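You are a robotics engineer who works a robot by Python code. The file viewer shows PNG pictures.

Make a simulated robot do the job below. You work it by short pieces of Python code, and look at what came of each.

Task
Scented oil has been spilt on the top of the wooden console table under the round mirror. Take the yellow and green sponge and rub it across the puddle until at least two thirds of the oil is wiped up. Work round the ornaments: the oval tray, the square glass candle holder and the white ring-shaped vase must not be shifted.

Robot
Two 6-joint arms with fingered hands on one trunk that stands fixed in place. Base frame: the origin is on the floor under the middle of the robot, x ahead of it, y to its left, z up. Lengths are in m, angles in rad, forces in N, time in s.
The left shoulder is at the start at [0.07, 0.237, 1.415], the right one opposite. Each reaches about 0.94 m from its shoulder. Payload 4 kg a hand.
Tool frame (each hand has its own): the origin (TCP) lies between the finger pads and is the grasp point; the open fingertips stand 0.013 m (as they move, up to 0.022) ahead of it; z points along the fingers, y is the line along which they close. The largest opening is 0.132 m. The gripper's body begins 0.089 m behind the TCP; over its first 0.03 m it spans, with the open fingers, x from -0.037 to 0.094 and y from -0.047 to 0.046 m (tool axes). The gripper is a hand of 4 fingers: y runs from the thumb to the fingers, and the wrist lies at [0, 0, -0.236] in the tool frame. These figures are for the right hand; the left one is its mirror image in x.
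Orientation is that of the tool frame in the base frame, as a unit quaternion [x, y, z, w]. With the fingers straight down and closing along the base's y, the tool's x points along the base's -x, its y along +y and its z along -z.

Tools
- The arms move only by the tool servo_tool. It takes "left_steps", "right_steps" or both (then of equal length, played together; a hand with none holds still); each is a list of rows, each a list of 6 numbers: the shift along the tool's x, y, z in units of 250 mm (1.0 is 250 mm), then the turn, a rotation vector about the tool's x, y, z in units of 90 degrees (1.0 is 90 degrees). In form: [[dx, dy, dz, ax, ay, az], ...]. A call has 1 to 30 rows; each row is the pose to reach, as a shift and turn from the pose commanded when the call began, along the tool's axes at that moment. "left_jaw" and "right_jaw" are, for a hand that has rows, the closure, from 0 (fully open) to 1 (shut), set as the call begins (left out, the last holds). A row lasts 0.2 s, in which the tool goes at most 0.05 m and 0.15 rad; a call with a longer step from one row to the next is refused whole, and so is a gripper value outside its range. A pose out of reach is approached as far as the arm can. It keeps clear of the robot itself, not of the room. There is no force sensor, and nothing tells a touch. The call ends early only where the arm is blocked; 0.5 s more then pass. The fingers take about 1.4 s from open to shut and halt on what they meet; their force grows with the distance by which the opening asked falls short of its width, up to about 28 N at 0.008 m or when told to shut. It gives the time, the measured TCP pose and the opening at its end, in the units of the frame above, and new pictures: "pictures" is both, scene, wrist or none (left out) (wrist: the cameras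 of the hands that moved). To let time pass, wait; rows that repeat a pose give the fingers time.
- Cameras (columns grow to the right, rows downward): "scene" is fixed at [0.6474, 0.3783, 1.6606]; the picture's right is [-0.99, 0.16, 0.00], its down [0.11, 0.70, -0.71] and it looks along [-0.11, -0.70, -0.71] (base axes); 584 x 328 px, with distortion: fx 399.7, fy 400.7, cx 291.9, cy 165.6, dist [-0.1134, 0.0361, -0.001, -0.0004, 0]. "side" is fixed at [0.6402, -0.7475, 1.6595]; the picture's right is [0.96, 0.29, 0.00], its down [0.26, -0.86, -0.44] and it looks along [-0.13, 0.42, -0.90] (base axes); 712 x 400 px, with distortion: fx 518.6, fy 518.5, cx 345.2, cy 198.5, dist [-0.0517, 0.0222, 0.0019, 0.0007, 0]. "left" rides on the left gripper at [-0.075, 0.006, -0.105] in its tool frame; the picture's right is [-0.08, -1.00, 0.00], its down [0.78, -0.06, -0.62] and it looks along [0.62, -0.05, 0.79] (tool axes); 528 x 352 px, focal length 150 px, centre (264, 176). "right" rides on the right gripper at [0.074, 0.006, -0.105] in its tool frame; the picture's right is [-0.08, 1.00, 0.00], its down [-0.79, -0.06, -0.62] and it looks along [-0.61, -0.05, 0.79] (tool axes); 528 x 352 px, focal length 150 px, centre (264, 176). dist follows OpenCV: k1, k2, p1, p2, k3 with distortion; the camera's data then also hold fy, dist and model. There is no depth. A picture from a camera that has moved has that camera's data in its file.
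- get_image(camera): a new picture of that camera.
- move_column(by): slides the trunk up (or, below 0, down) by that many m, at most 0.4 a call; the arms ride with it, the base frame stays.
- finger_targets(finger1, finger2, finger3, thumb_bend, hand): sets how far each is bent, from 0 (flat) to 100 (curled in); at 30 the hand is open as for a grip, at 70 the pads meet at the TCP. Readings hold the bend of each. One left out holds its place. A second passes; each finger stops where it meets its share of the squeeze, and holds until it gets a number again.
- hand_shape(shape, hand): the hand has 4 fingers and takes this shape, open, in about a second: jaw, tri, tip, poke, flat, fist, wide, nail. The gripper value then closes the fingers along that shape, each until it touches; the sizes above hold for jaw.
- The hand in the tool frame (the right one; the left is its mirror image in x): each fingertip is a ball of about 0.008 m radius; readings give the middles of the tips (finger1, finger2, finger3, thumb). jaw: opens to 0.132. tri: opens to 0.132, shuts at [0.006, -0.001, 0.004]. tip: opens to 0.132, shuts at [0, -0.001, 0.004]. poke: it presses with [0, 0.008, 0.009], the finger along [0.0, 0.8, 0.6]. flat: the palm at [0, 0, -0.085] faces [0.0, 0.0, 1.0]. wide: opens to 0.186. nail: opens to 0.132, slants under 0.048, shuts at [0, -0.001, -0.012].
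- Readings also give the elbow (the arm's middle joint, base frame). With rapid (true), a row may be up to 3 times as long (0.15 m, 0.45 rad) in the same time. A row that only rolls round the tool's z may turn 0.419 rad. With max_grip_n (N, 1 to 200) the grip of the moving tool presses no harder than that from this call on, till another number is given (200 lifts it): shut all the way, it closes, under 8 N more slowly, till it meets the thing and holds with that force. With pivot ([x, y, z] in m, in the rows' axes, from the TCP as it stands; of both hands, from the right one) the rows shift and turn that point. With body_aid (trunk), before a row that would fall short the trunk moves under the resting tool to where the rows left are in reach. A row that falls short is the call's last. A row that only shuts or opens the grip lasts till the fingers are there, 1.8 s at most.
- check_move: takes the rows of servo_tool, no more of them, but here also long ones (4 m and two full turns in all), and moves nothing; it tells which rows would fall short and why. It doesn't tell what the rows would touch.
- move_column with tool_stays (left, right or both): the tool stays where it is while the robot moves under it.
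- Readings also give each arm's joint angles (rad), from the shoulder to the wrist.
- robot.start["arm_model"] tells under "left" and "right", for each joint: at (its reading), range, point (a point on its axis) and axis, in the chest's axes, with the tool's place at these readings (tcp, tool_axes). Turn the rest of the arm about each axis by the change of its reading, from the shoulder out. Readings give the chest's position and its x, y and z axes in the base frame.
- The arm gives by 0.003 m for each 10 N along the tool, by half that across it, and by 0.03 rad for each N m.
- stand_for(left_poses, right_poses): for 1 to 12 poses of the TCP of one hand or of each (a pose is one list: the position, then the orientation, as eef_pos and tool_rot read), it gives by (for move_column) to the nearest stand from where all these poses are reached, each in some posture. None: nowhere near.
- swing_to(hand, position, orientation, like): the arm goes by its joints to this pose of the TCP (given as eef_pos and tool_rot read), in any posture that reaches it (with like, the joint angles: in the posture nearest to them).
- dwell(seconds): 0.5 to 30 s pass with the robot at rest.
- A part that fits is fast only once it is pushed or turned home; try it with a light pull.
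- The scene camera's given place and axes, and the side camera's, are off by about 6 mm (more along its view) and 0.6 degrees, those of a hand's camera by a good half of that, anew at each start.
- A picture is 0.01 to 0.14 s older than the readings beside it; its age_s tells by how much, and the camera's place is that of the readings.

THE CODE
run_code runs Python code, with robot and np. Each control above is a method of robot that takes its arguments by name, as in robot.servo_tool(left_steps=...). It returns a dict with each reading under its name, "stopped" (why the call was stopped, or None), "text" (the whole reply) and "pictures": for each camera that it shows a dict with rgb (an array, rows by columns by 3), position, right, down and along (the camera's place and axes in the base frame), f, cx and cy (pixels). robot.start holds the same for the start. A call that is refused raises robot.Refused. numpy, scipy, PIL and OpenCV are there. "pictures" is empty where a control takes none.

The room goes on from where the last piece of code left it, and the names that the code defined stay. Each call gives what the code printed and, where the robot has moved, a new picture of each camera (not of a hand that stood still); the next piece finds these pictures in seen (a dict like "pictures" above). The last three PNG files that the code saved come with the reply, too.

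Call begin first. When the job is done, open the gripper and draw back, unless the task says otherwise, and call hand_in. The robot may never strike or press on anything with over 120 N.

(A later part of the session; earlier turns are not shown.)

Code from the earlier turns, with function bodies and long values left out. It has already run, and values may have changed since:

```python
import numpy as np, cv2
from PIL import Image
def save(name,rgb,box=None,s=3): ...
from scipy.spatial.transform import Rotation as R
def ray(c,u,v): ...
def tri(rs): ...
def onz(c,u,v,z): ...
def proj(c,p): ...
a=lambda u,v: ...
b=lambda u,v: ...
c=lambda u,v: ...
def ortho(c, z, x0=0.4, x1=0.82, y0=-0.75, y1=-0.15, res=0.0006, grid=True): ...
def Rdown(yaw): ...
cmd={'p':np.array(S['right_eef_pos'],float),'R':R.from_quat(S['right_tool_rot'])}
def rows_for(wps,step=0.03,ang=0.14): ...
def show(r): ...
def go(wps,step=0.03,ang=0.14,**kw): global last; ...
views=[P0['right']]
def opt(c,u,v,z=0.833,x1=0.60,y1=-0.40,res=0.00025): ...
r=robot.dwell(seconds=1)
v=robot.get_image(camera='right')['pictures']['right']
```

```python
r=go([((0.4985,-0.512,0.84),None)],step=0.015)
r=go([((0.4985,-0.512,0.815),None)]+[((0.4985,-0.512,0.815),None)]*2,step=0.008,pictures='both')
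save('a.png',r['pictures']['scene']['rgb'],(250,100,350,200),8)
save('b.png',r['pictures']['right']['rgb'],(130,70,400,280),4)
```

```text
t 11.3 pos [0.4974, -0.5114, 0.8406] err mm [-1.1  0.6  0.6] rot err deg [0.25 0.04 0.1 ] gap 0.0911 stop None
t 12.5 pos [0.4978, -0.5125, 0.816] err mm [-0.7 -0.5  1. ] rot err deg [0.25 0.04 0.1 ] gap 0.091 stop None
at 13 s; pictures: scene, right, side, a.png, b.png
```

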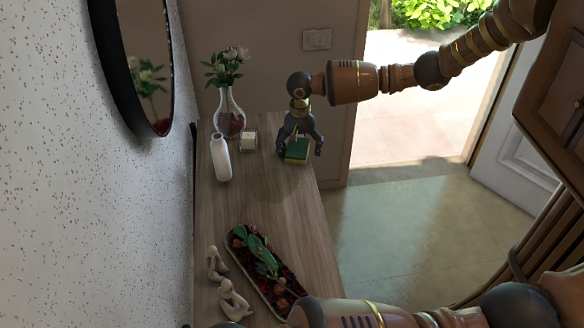

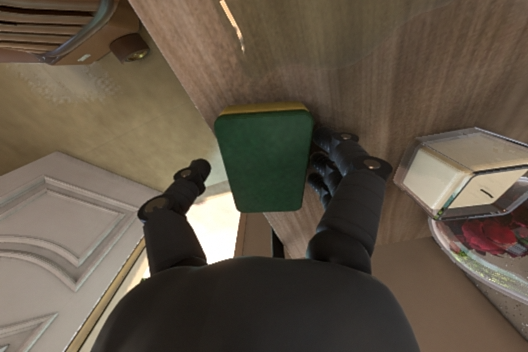

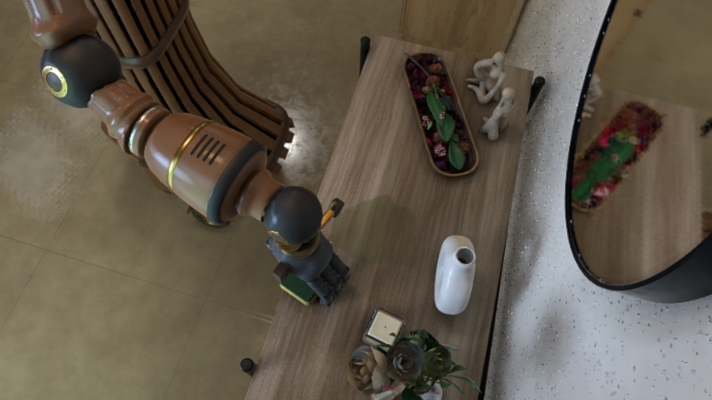

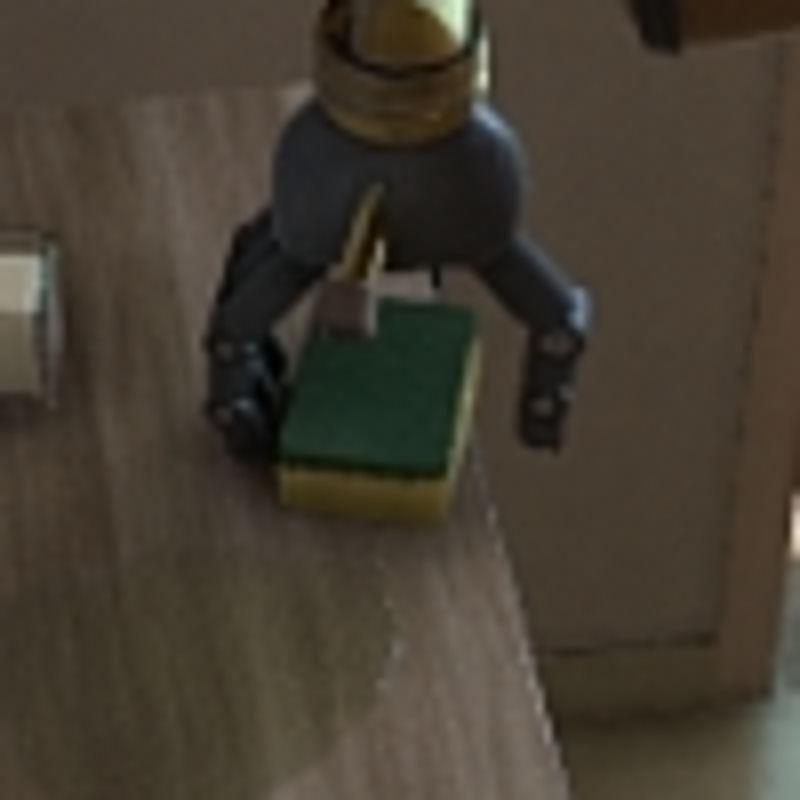

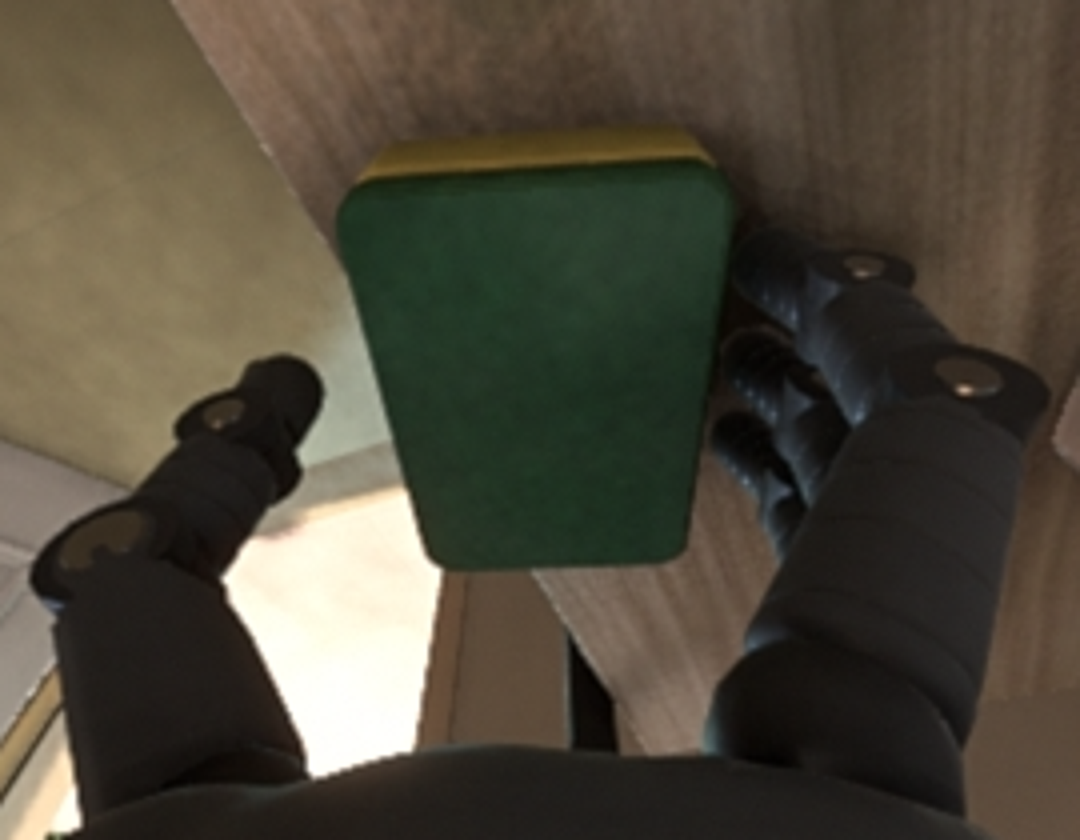

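```python
v=r['pictures']['right'];views.append(v)
Q=R.from_quat(r['right_tool_rot']);p=np.array(r['right_eef_pos'])
tips=p+Q.apply(np.array(r['right_fingertips']))
print((proj(v,tips)+.5-[130,70])*4)
d=lambda u,w:(130+(u+.5)/4-.5,70+(w+.5)/4-.5)
for z in [0.82,0.824,0.828]:
  print(z,[np.round(cmd['R'].inv().apply(onz(v,*d(*q),z)-p),4) for q in [(340,250),(412,510),(733,210),(693,520),(540,172),(560,569)]])
Image.fromarray(ortho(v,0.824,0.42,0.60,-0.62,-0.40,0.00025)).save('a.png')
```

```text
[[818.6996 272.3139]
 [792.5665 377.0327]
 [776.9719 454.1541]
 [288.3844 410.092 ]]
0.82 [array([ 0.0378, -0.0316, -0.004 ]), array([-0.0253, -0.0322, -0.004 ]), array([ 0.0396,  0.0341, -0.004 ]), array([-0.0335,  0.0337, -0.004 ]), array([ 0.0478,  0.0032, -0.004 ]), array([-0.0493,  0.0012, -0.004 ])]
0.824 [array([ 0.0392, -0.0302, -0.008 ]), array([-0.0212, -0.0307, -0.008 ]), array([ 0.041,  0.033, -0.008]), array([-0.0292,  0.0325, -0.008 ]), array([ 0.0489,  0.0033, -0.008 ]), array([-0.0443,  0.0014, -0.008 ])]
0.828 [array([ 0.0407, -0.0287, -0.012 ]), array([-0.0172, -0.0292, -0.012 ]), array([ 0.0424,  0.0318, -0.012 ]), array([-0.0248,  0.0314, -0.012 ]), array([ 0.05  ,  0.0034, -0.012 ]), array([-0.0393,  0.0015, -0.012 ])]
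at 13 s; pictures: a.png
```

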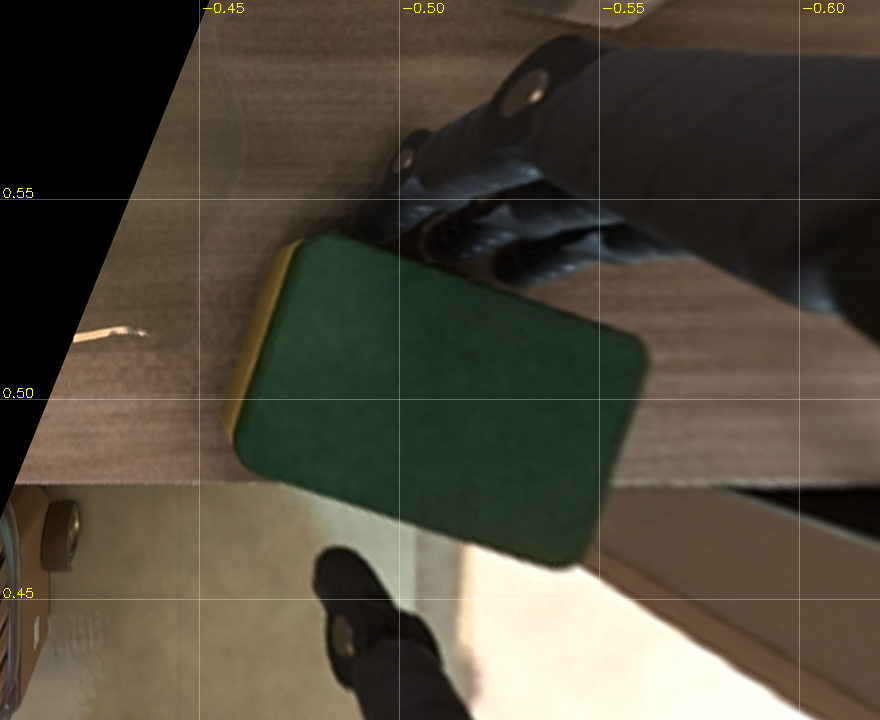

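```python
pg=cmd['p']+cmd['R'].apply([0.001,0.003,0])
r=go([(pg,None)]*2)
r=go([(pg,None)]*7,right_jaw=1.0,max_grip_n=25,pictures='both')
print(r['right_fingertips'],r['right_bend'])
save('a.png',r['pictures']['scene']['rgb'],(250,100,350,200),8)
save('b.png',r['pictures']['right']['rgb'],(130,70,400,280),4)
```

```text
t 13.2 pos [0.5003, -0.5131, 0.8149] err mm [-1.4 -1.1 -0.1] rot err deg [0.25 0.04 0.03] gap 0.091 stop None
t 16.3 pos [0.4999, -0.5131, 0.8149] err mm [-1.8 -1.1 -0.1] rot err deg [0.25 0.04 0.1 ] gap 0.048 stop None
[[0.0229, 0.0189, 0.0066], [0.0003, 0.0187, 0.0062], [-0.0228, 0.0188, 0.0055], [-0.0005, -0.0501, 0.0032]] [63.0, 63.0, 63.0, 47.0]
at 16 s; pictures: scene, right, side, a.png, b.png
```

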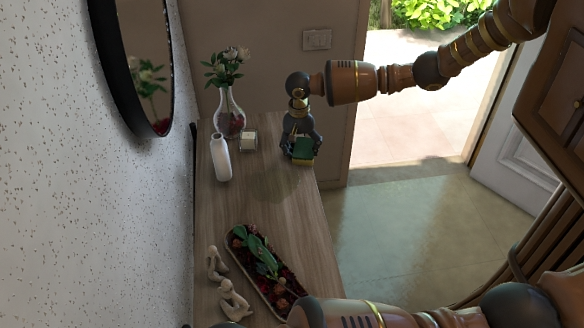

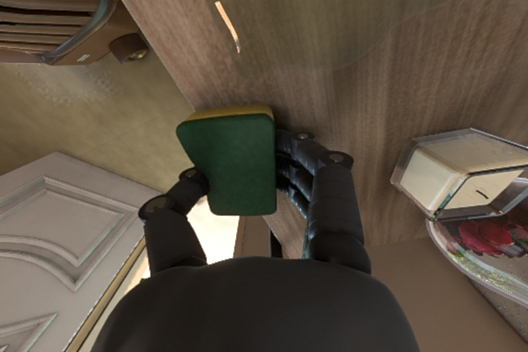

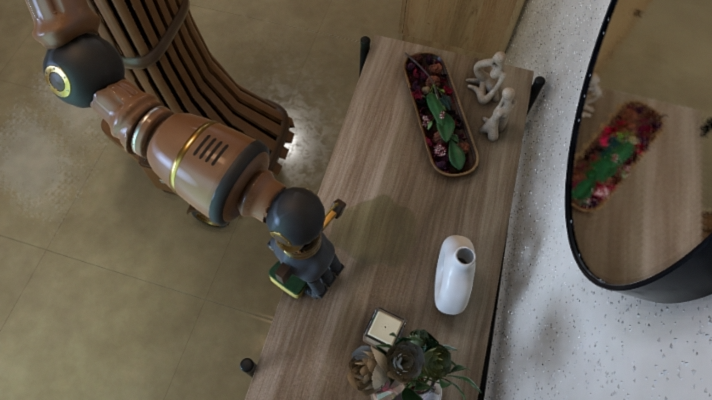

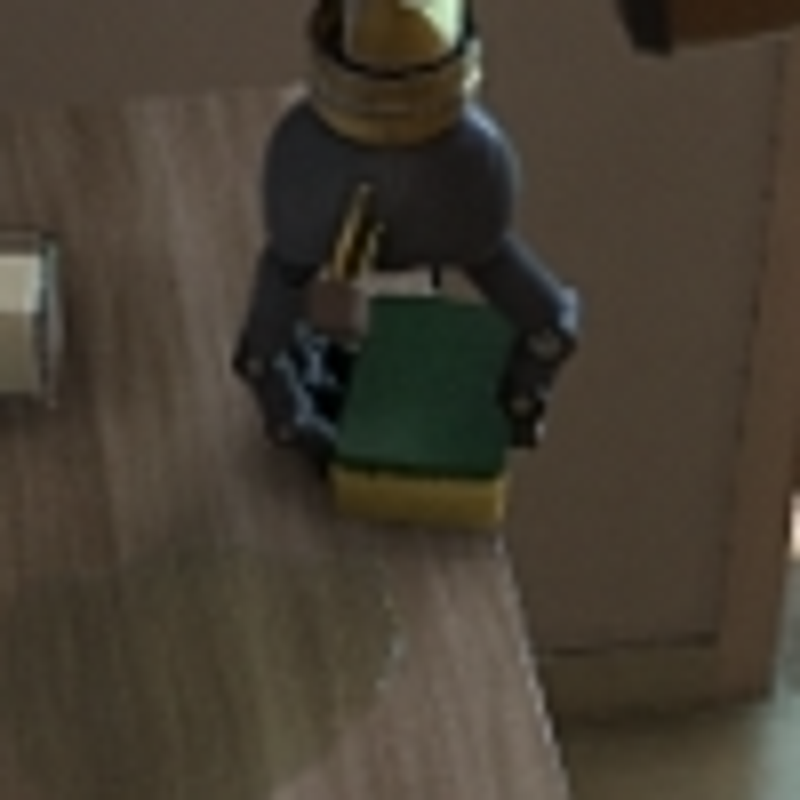

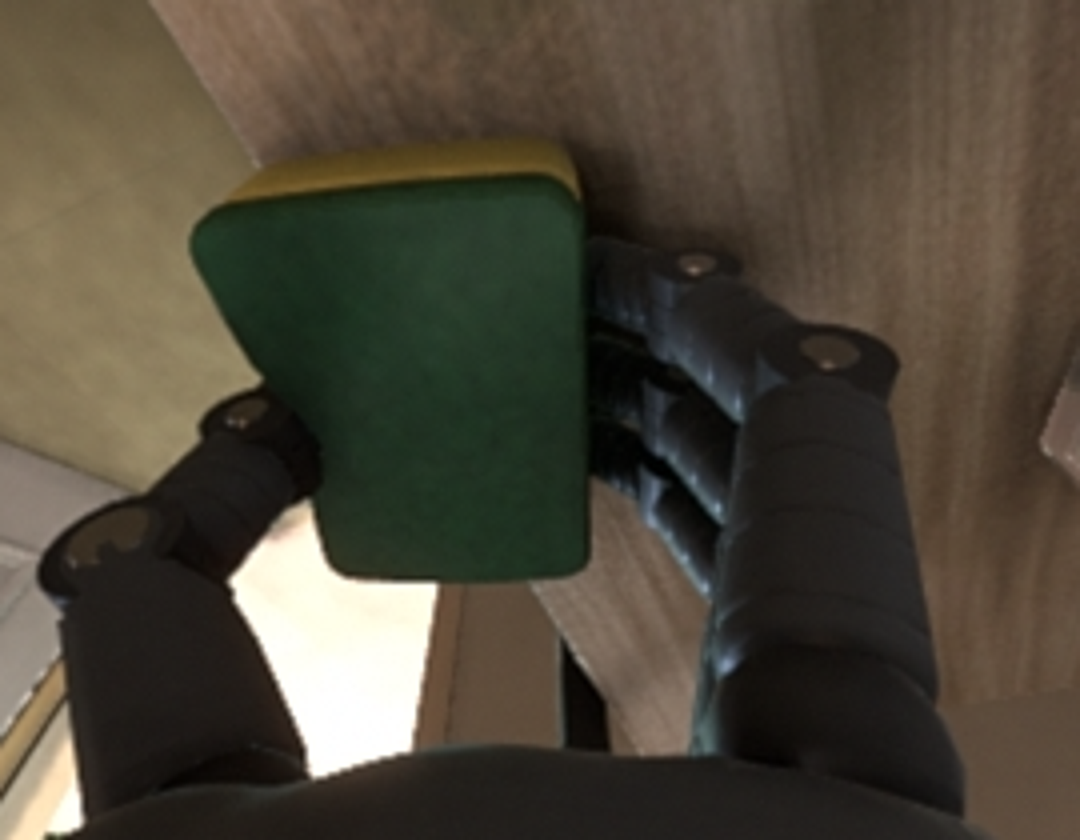

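```python
gripview=r['pictures']['right'];grip_p=np.array(r['right_eef_pos']);grip_R=R.from_quat(r['right_tool_rot'])
r=go([(pg+[0,0,0.02],None),(pg+[0.01,0,0.06],None)],step=0.01,pictures='both')
print(r['right_fingertips'],r['right_bend'])
save('a.png',r['pictures']['scene']['rgb'],(250,90,350,190),8)
save('b.png',r['pictures']['right']['rgb'],(130,70,400,280),4)
```

```text
t 18.4 pos [0.5113, -0.5117, 0.8753] err mm [-0.4  0.3  0.3] rot err deg [0.25 0.04 0.1 ] gap 0.0131 stop None
[[0.0233, -0.0073, 0.0019], [0.0004, -0.0055, 0.0028], [-0.0231, -0.0057, 0.002], [0.0006, -0.0246, 0.0]] [76.0, 75.0, 76.0, 57.0]
at 19 s; pictures: scene, right, side, a.png, b.png
```

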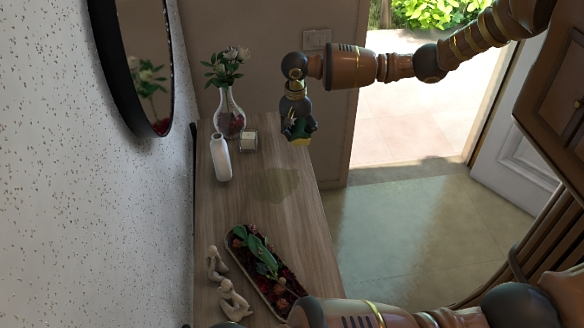

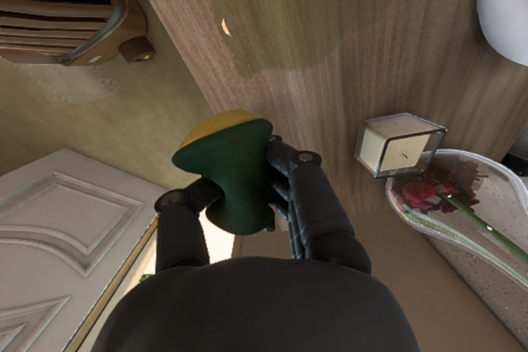

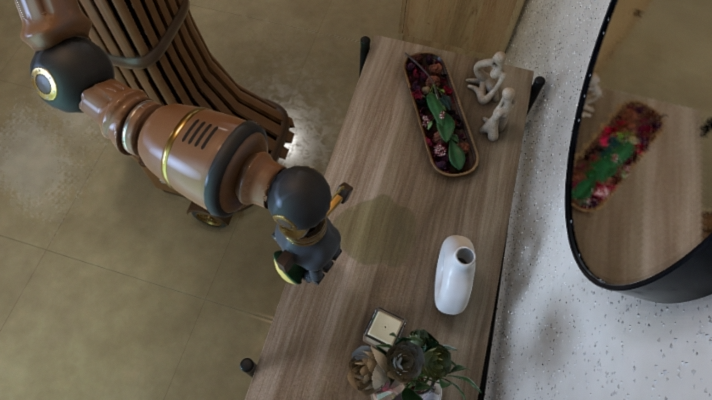

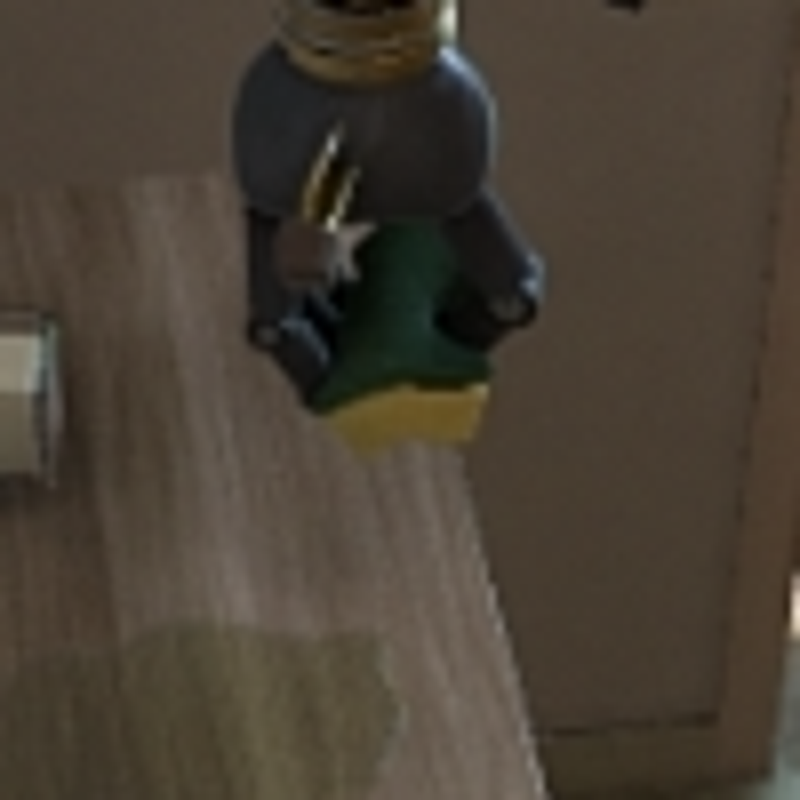

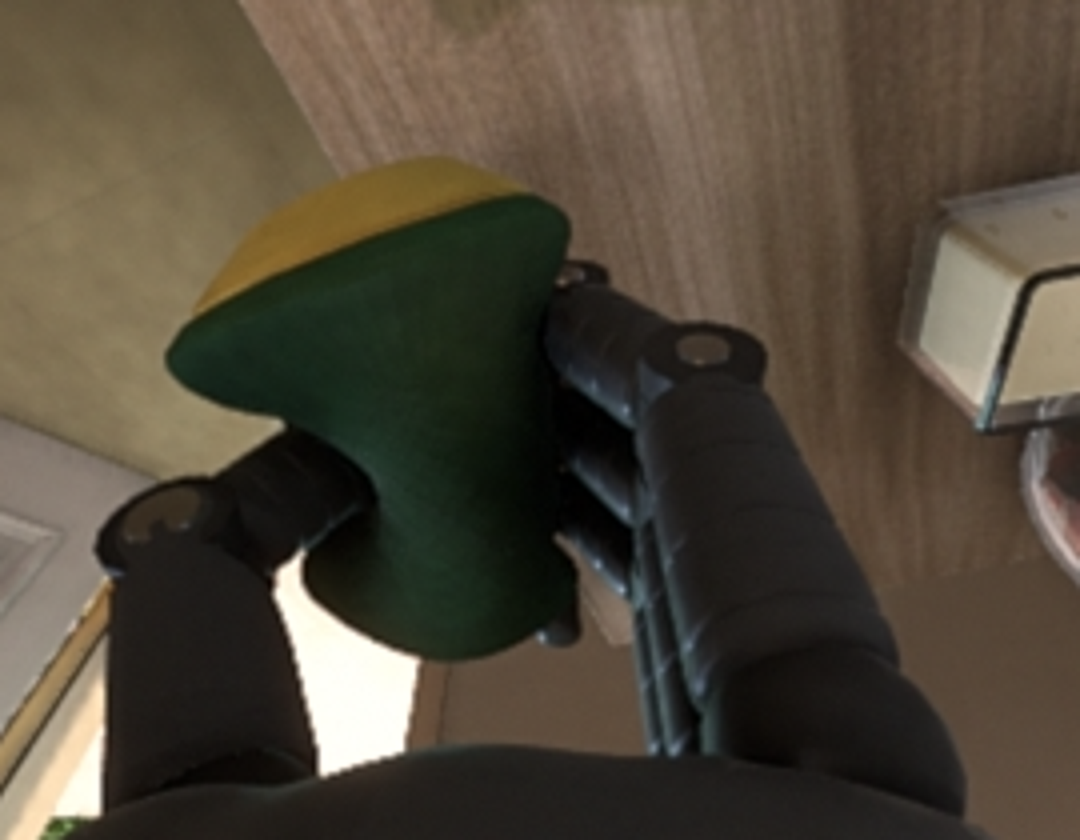

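```python
pd=np.array([0.519,-0.518,0.816])
r=go([(pd+[0,0,0.04],None),(pd,None)],step=0.008)
r=go([(pd,None)]*5,right_jaw=0.6)
print(r['right_fingertips'],r['right_bend'])
r=go([(pd,None)]*5,right_jaw=0.3,pictures='both')
print(r['right_fingertips'],r['right_bend'])
save('a.png',r['pictures']['scene']['rgb'],(250,100,350,200),8)
save('b.png',r['pictures']['right']['rgb'],(130,70,400,280),4)
Image.fromarray(ortho(r['pictures']['right'],0.824,0.42,0.60,-0.62,-0.40,0.00025)).save('c.png')
```

```text
t 20.5 pos [0.5183, -0.5165, 0.8151] err mm [-0.7  1.5 -0.9] rot err deg [0.25 0.04 0.1 ] gap 0.0122 stop None
t 22.6 pos [0.5184, -0.5167, 0.8153] err mm [-0.6  1.3 -0.7] rot err deg [0.25 0.04 0.1 ] gap 0.0354 stop None
[[0.0226, 0.0264, 0.0058], [0.0003, 0.0259, 0.005], [-0.023, 0.025, 0.0045], [-0.0007, -0.0276, 0.0028]] [59.0, 59.0, 60.0, 59.0]
t 24.6 pos [0.5184, -0.5167, 0.8153] err mm [-0.6  1.3 -0.7] rot err deg [0.25 0.04 0.1 ] gap 0.0921 stop None
[[0.0232, 0.0541, 0.0046], [-0.0003, 0.0549, 0.0056], [-0.0231, 0.0538, 0.0047], [0.0002, -0.0559, 0.0037]] [42.0, 42.0, 42.0, 42.0]
at 25 s; pictures: scene, right, side, a.png, b.png, c.png
```

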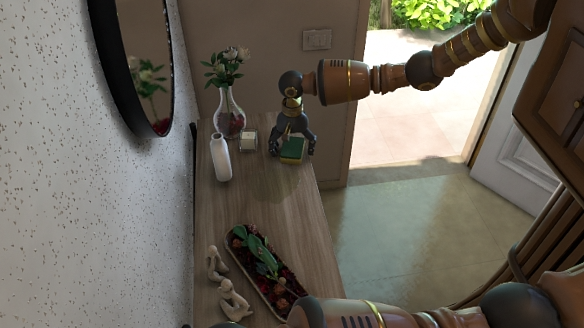

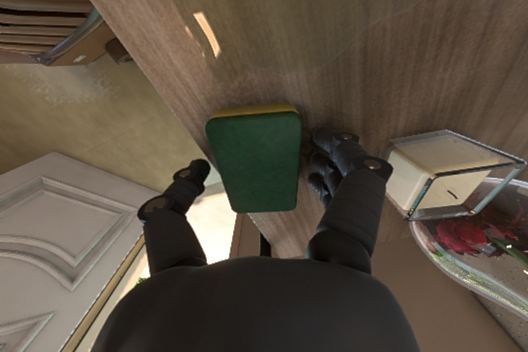

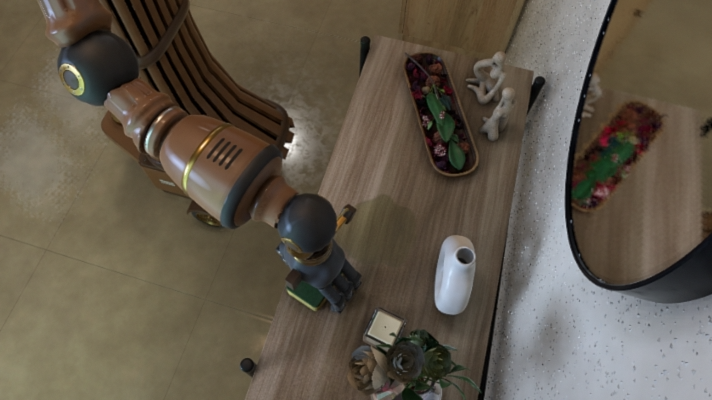

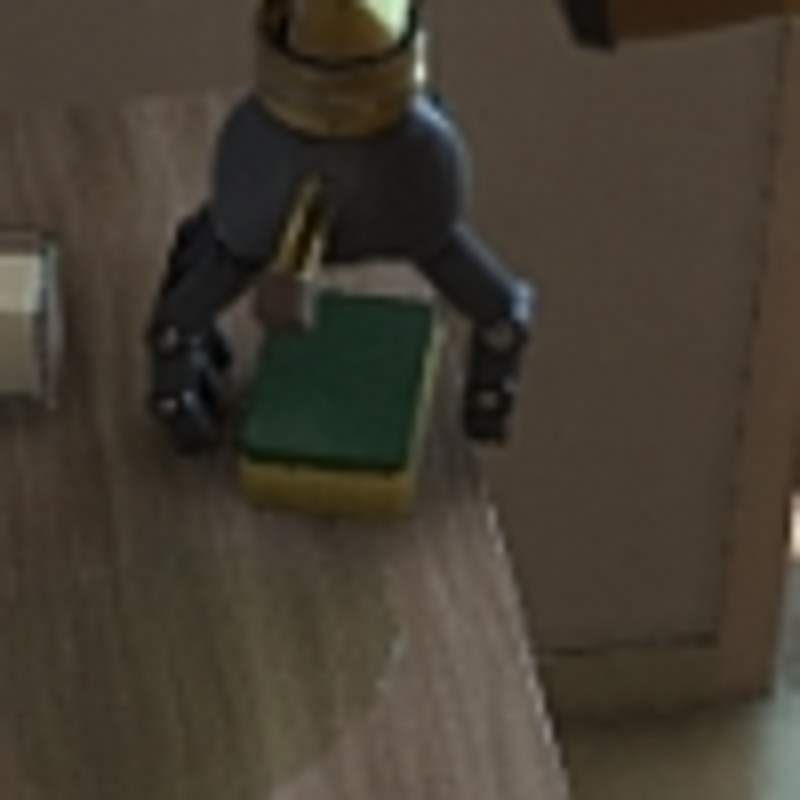

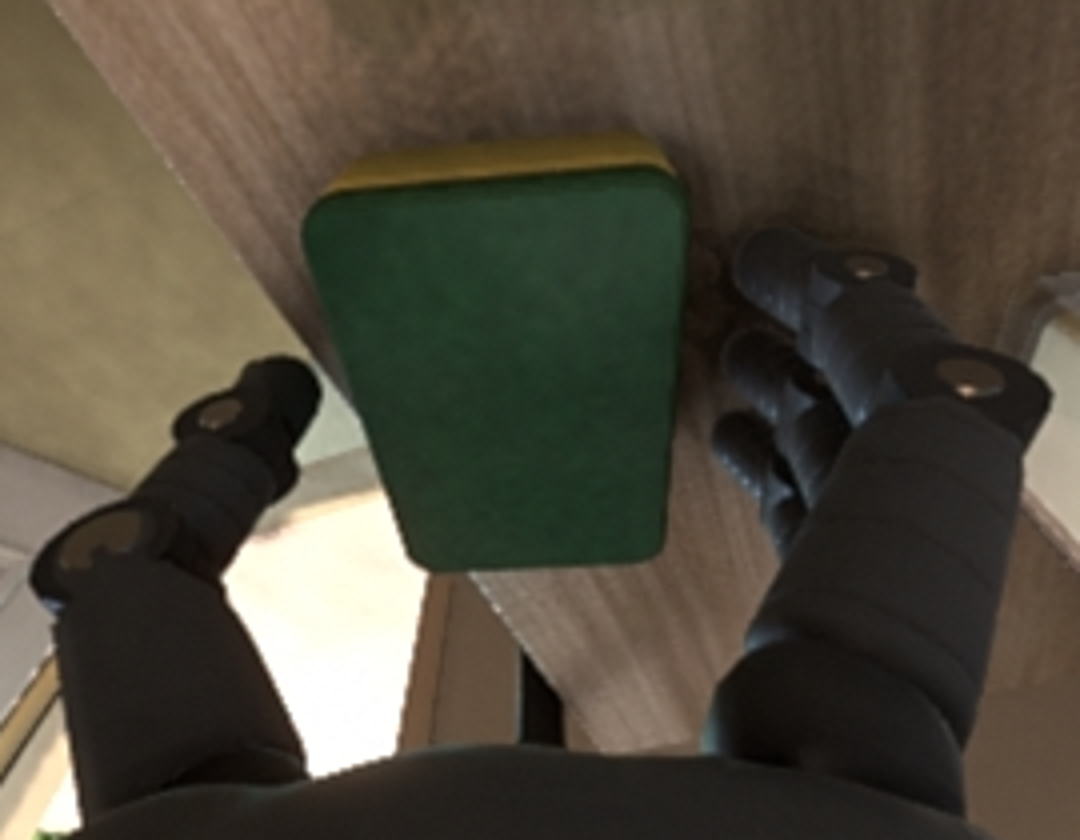

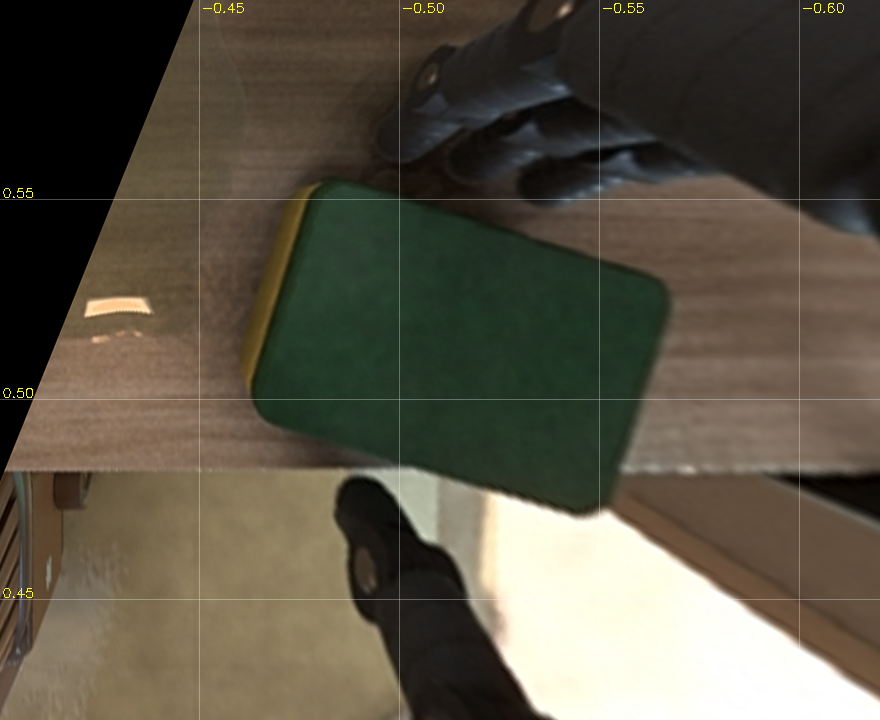

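```python
pg=np.array([0.5185,-0.518,0.8175])
r=go([(pg,None)]*7,right_jaw=0.67)
print(r['right_fingertips'],r['right_bend'])
r=robot.dwell(seconds=1);show(r)
r=go([(pg+[0,0,0.03],None)]+[(pg+[0,0,0.03],None)]*3,step=0.008,pictures='both')
print(r['right_fingertips'],r['right_bend'])
save('a.png',r['pictures']['scene']['rgb'],(250,95,350,195),8)
save('b.png',r['pictures']['right']['rgb'],(130,70,400,280),4)
```

```text
t 26.5 pos [0.5177, -0.517, 0.8184] err mm [-0.8  1.   0.9] rot err deg [0.25 0.04 0.1 ] gap 0.0349 stop None
[[0.0235, 0.0215, 0.003], [-0.0002, 0.0213, 0.0034], [-0.0237, 0.0206, 0.0034], [-0.0002, -0.0252, 0.0013]] [63.0, 63.0, 62.0, 58.0]
t 27.5 pos [0.5177, -0.5171, 0.8184] err mm [-0.8  0.9  0.9] rot err deg [0.25 0.04 0.1 ] gap 0.0397 stop None
t 29.1 pos [0.5168, -0.5187, 0.8483] err mm [-1.7 -0.7  0.8] rot err deg [0.25 0.04 0.1 ] gap 0.0415 stop None
[[0.0228, 0.0256, 0.0058], [-0.0004, 0.0235, 0.0052], [-0.0233, 0.0253, 0.0058], [0.0001, -0.0369, 0.0031]] [60.0, 60.0, 60.0, 55.0]
at 29 s; pictures: scene, right, side, a.png, b.png
```

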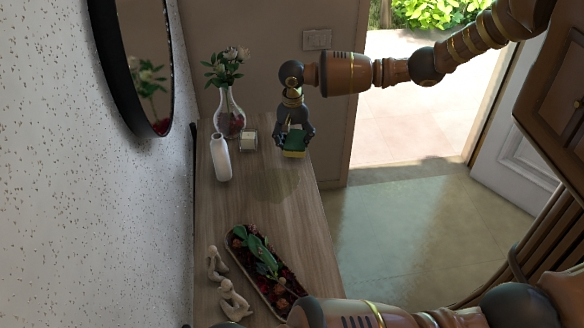

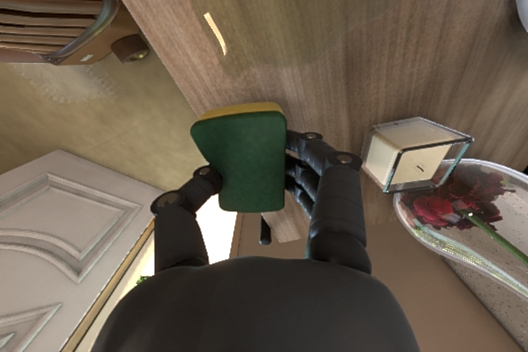

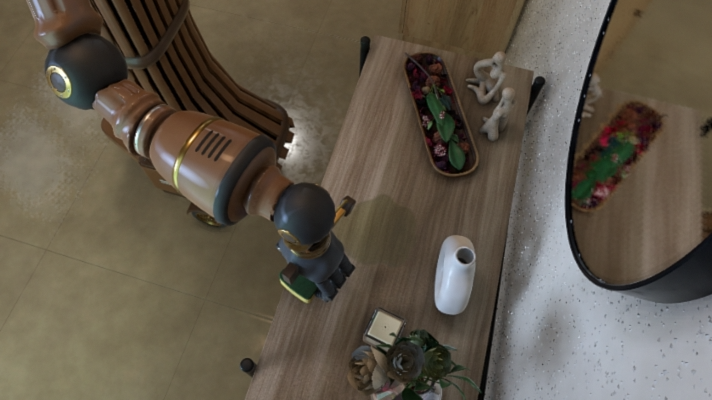

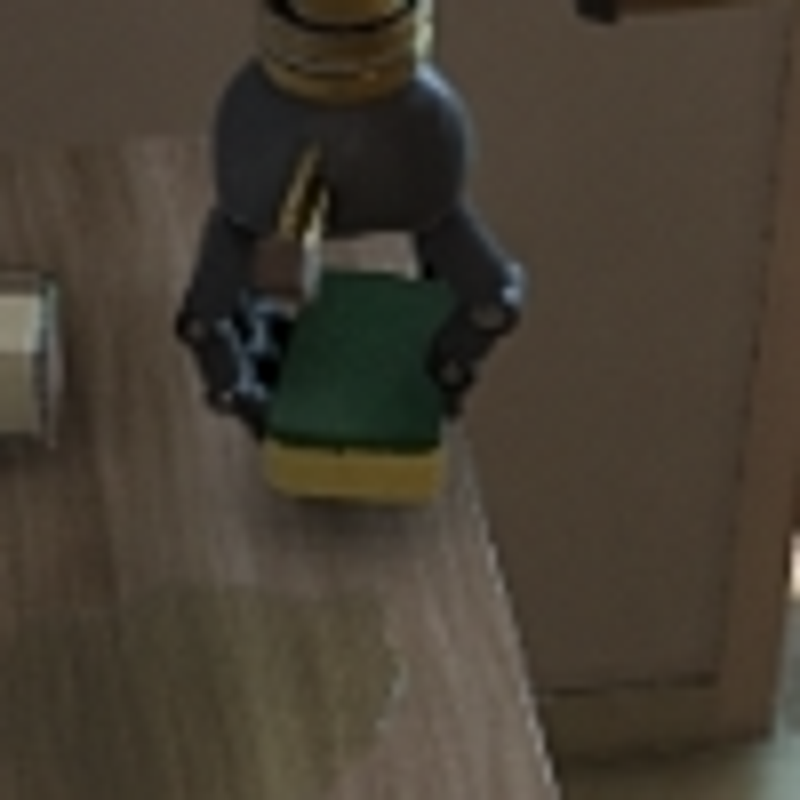

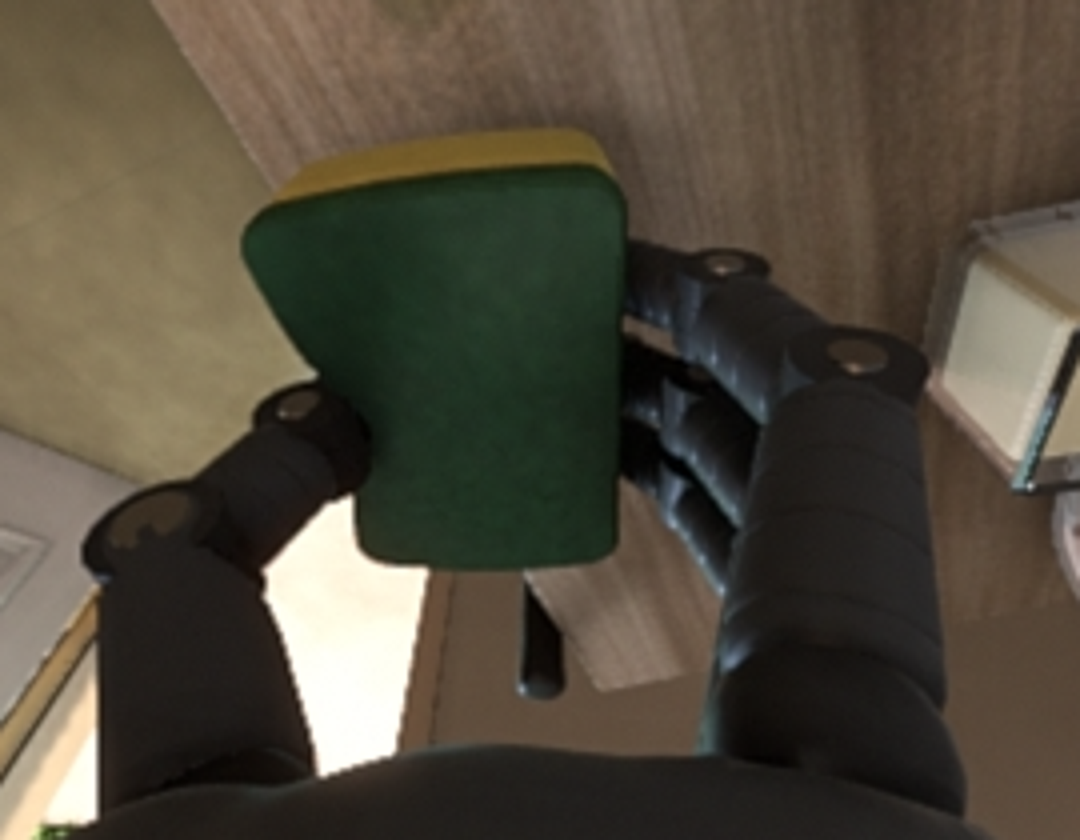

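```python
r=go([((0.53,-0.49,0.86),None),((0.548,-0.47,0.86),Rdown(0))],ang=0.12)
print(r['right_joint angles'])
r=go([((0.548,-0.48,0.83),None)],step=0.01,pictures='both');v1=r['pictures']['right']
r=go([((0.548,-0.48,0.813),None)]+[((0.548,-0.48,0.813),None)]*2,step=0.004,pictures='both')
print(r['right_fingertips'],r['right_bend'])
save('a.png',r['pictures']['scene']['rgb'],(230,110,330,210),8)
save('b.png',v1['rgb'],(130,70,400,280),4)
save('c.png',r['pictures']['right']['rgb'],(130,70,400,280),4)
```

```text
t 33.1 pos [0.5478, -0.4707, 0.8603] err mm [-0.2 -0.7  0.3] rot err deg [0.23 0.11 0.11] gap 0.0415 stop None
[0.365, 0.464, 0.0, 1.162, 0.435, -1.567, -1.754]
t 34.5 pos [0.5464, -0.4804, 0.8302] err mm [-1.6 -0.4  0.2] rot err deg [0.23 0.11 0.  ] gap 0.0415 stop None
t 35.9 pos [0.5472, -0.4811, 0.8157] err mm [-0.8 -1.1  2.7] rot err deg [0.11 0.   0.  ] gap 0.0415 stop None
[[0.0228, 0.0256, 0.0058], [-0.0009, 0.0234, 0.0067], [-0.0233, 0.0253, 0.0058], [0.0001, -0.0369, 0.0031]] [60.0, 60.0, 60.0, 55.0]
at 36 s; pictures: scene, right, side, a.png, b.png, c.png
```

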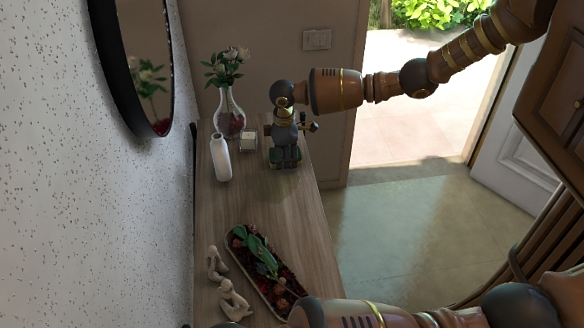

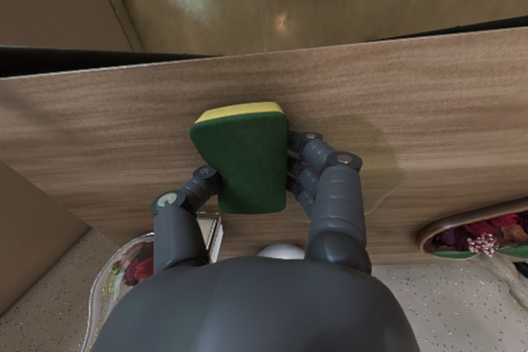

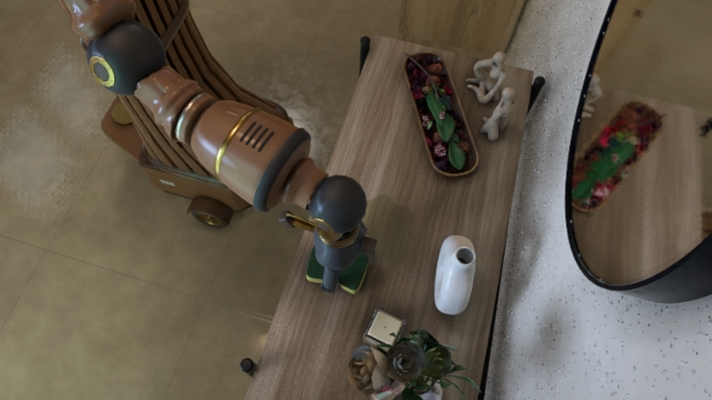

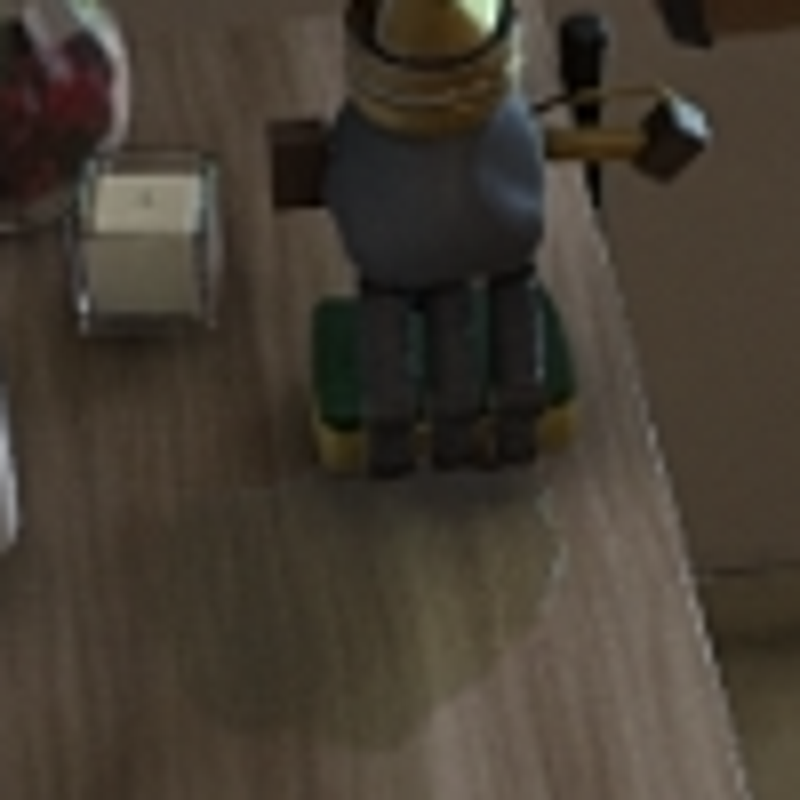

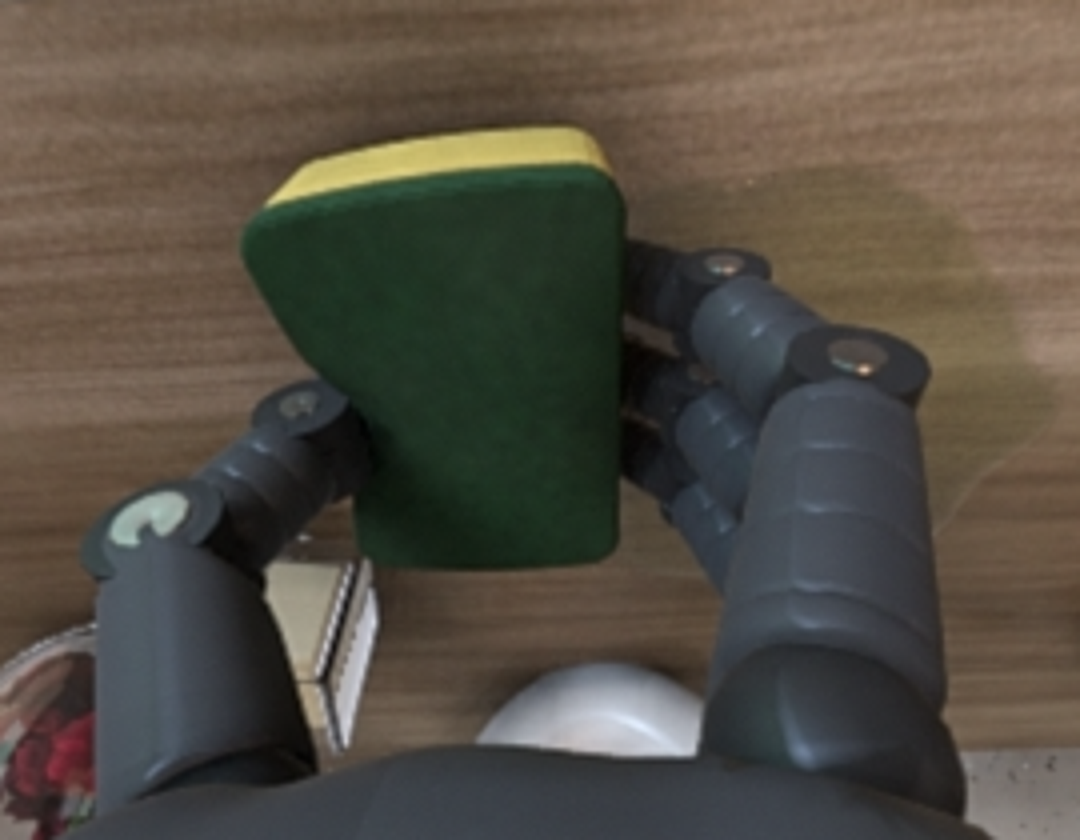

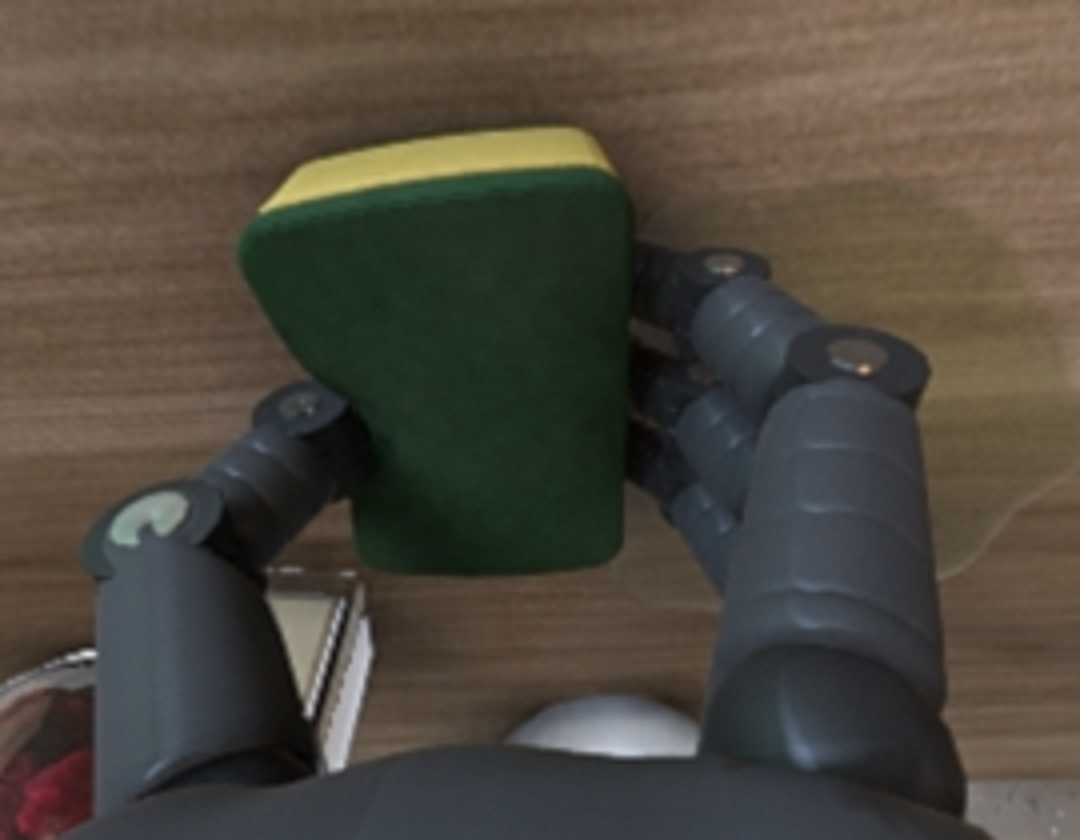

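```python
r=go([((0.548,-0.305,0.813),None)],step=0.01,pictures='both')
print(r['right_fingertips'],r['right_bend'])
save('a.png',r['pictures']['scene']['rgb'],(230,130,330,230),8)
save('b.png',r['pictures']['right']['rgb'],(60,50,420,280),3)
Image.fromarray(ortho(r['pictures']['side'],0.794)).save('c.png')
```

```text
t 39.9 pos [0.5474, -0.3055, 0.8145] err mm [-0.6 -0.5  1.5] rot err deg [ 0.11 -0.11  0.11] gap 0.0407 stop None
[[0.0224, 0.0242, 0.0057], [-0.0009, 0.0234, 0.0067], [-0.0231, 0.024, 0.0062], [0.0001, -0.0369, 0.0031]] [60.0, 61.0, 60.0, 54.0]
Traceback (most recent call last):
  File "code15", line 6, in <module>
    Image.fromarray(ortho(r['pictures']['side'],0.794)).save('c.png')
                          ~~~~~~~~~~~~~^^^^^^^^
KeyError: 'side'
at 40 s; pictures: scene, right, side, a.png, b.png
```

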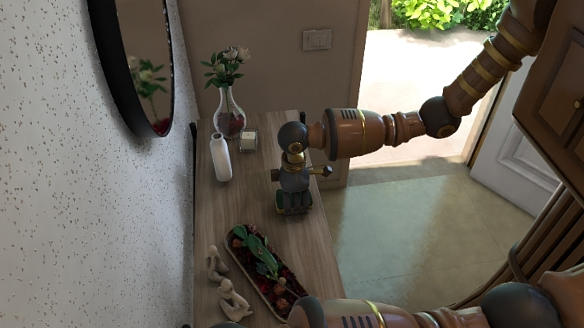

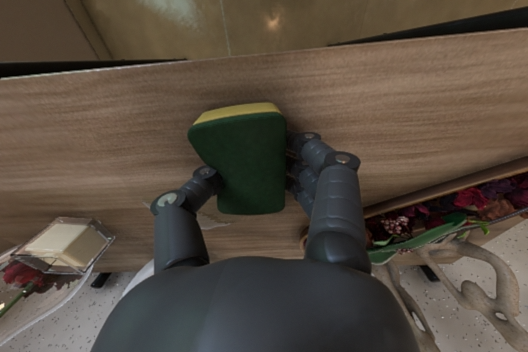

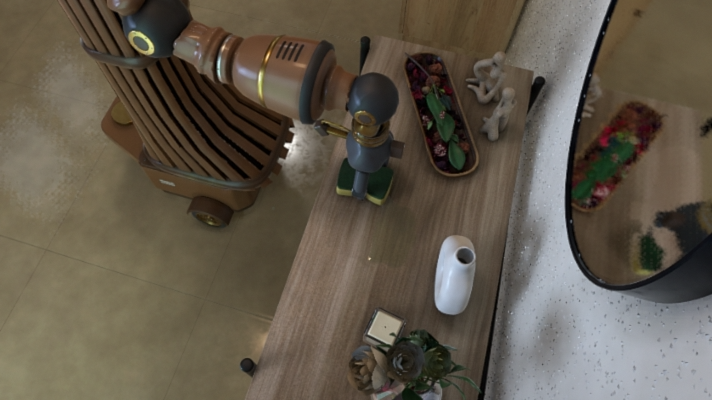

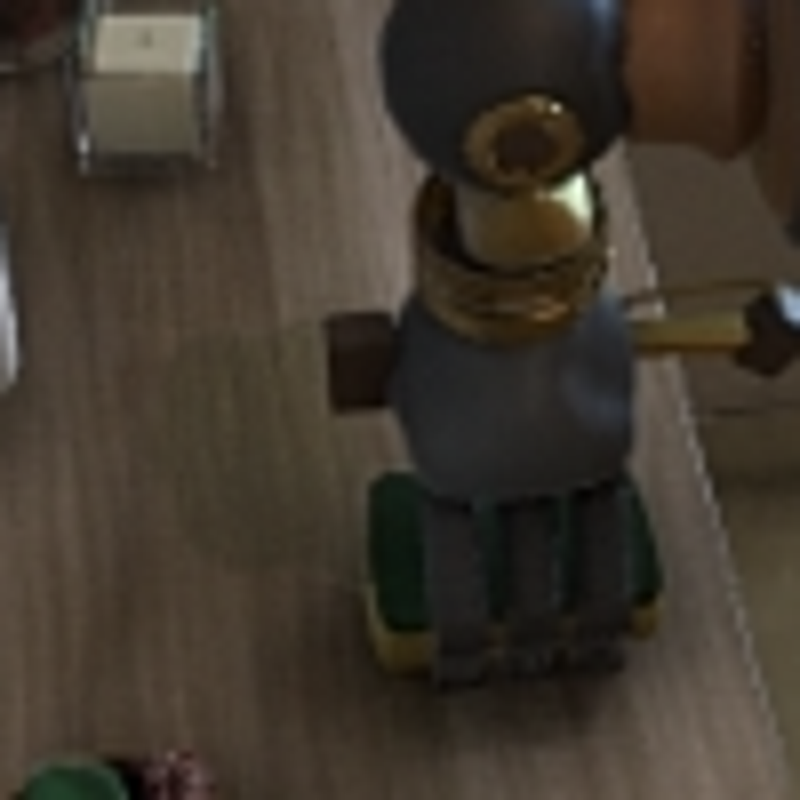

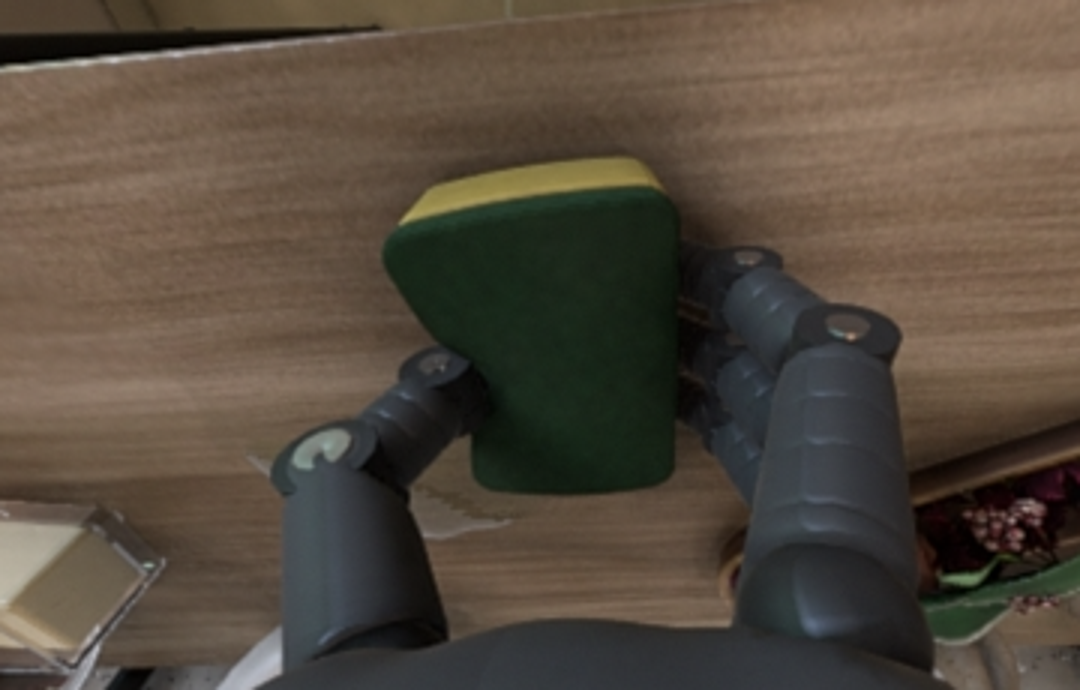

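```python
Image.fromarray(ortho(seen['side'],0.80)).save('a.png')
Image.fromarray(ortho(seen['right'],0.794)).save('b.png')
```

```text
at 40 s; pictures: a.png, b.png
```

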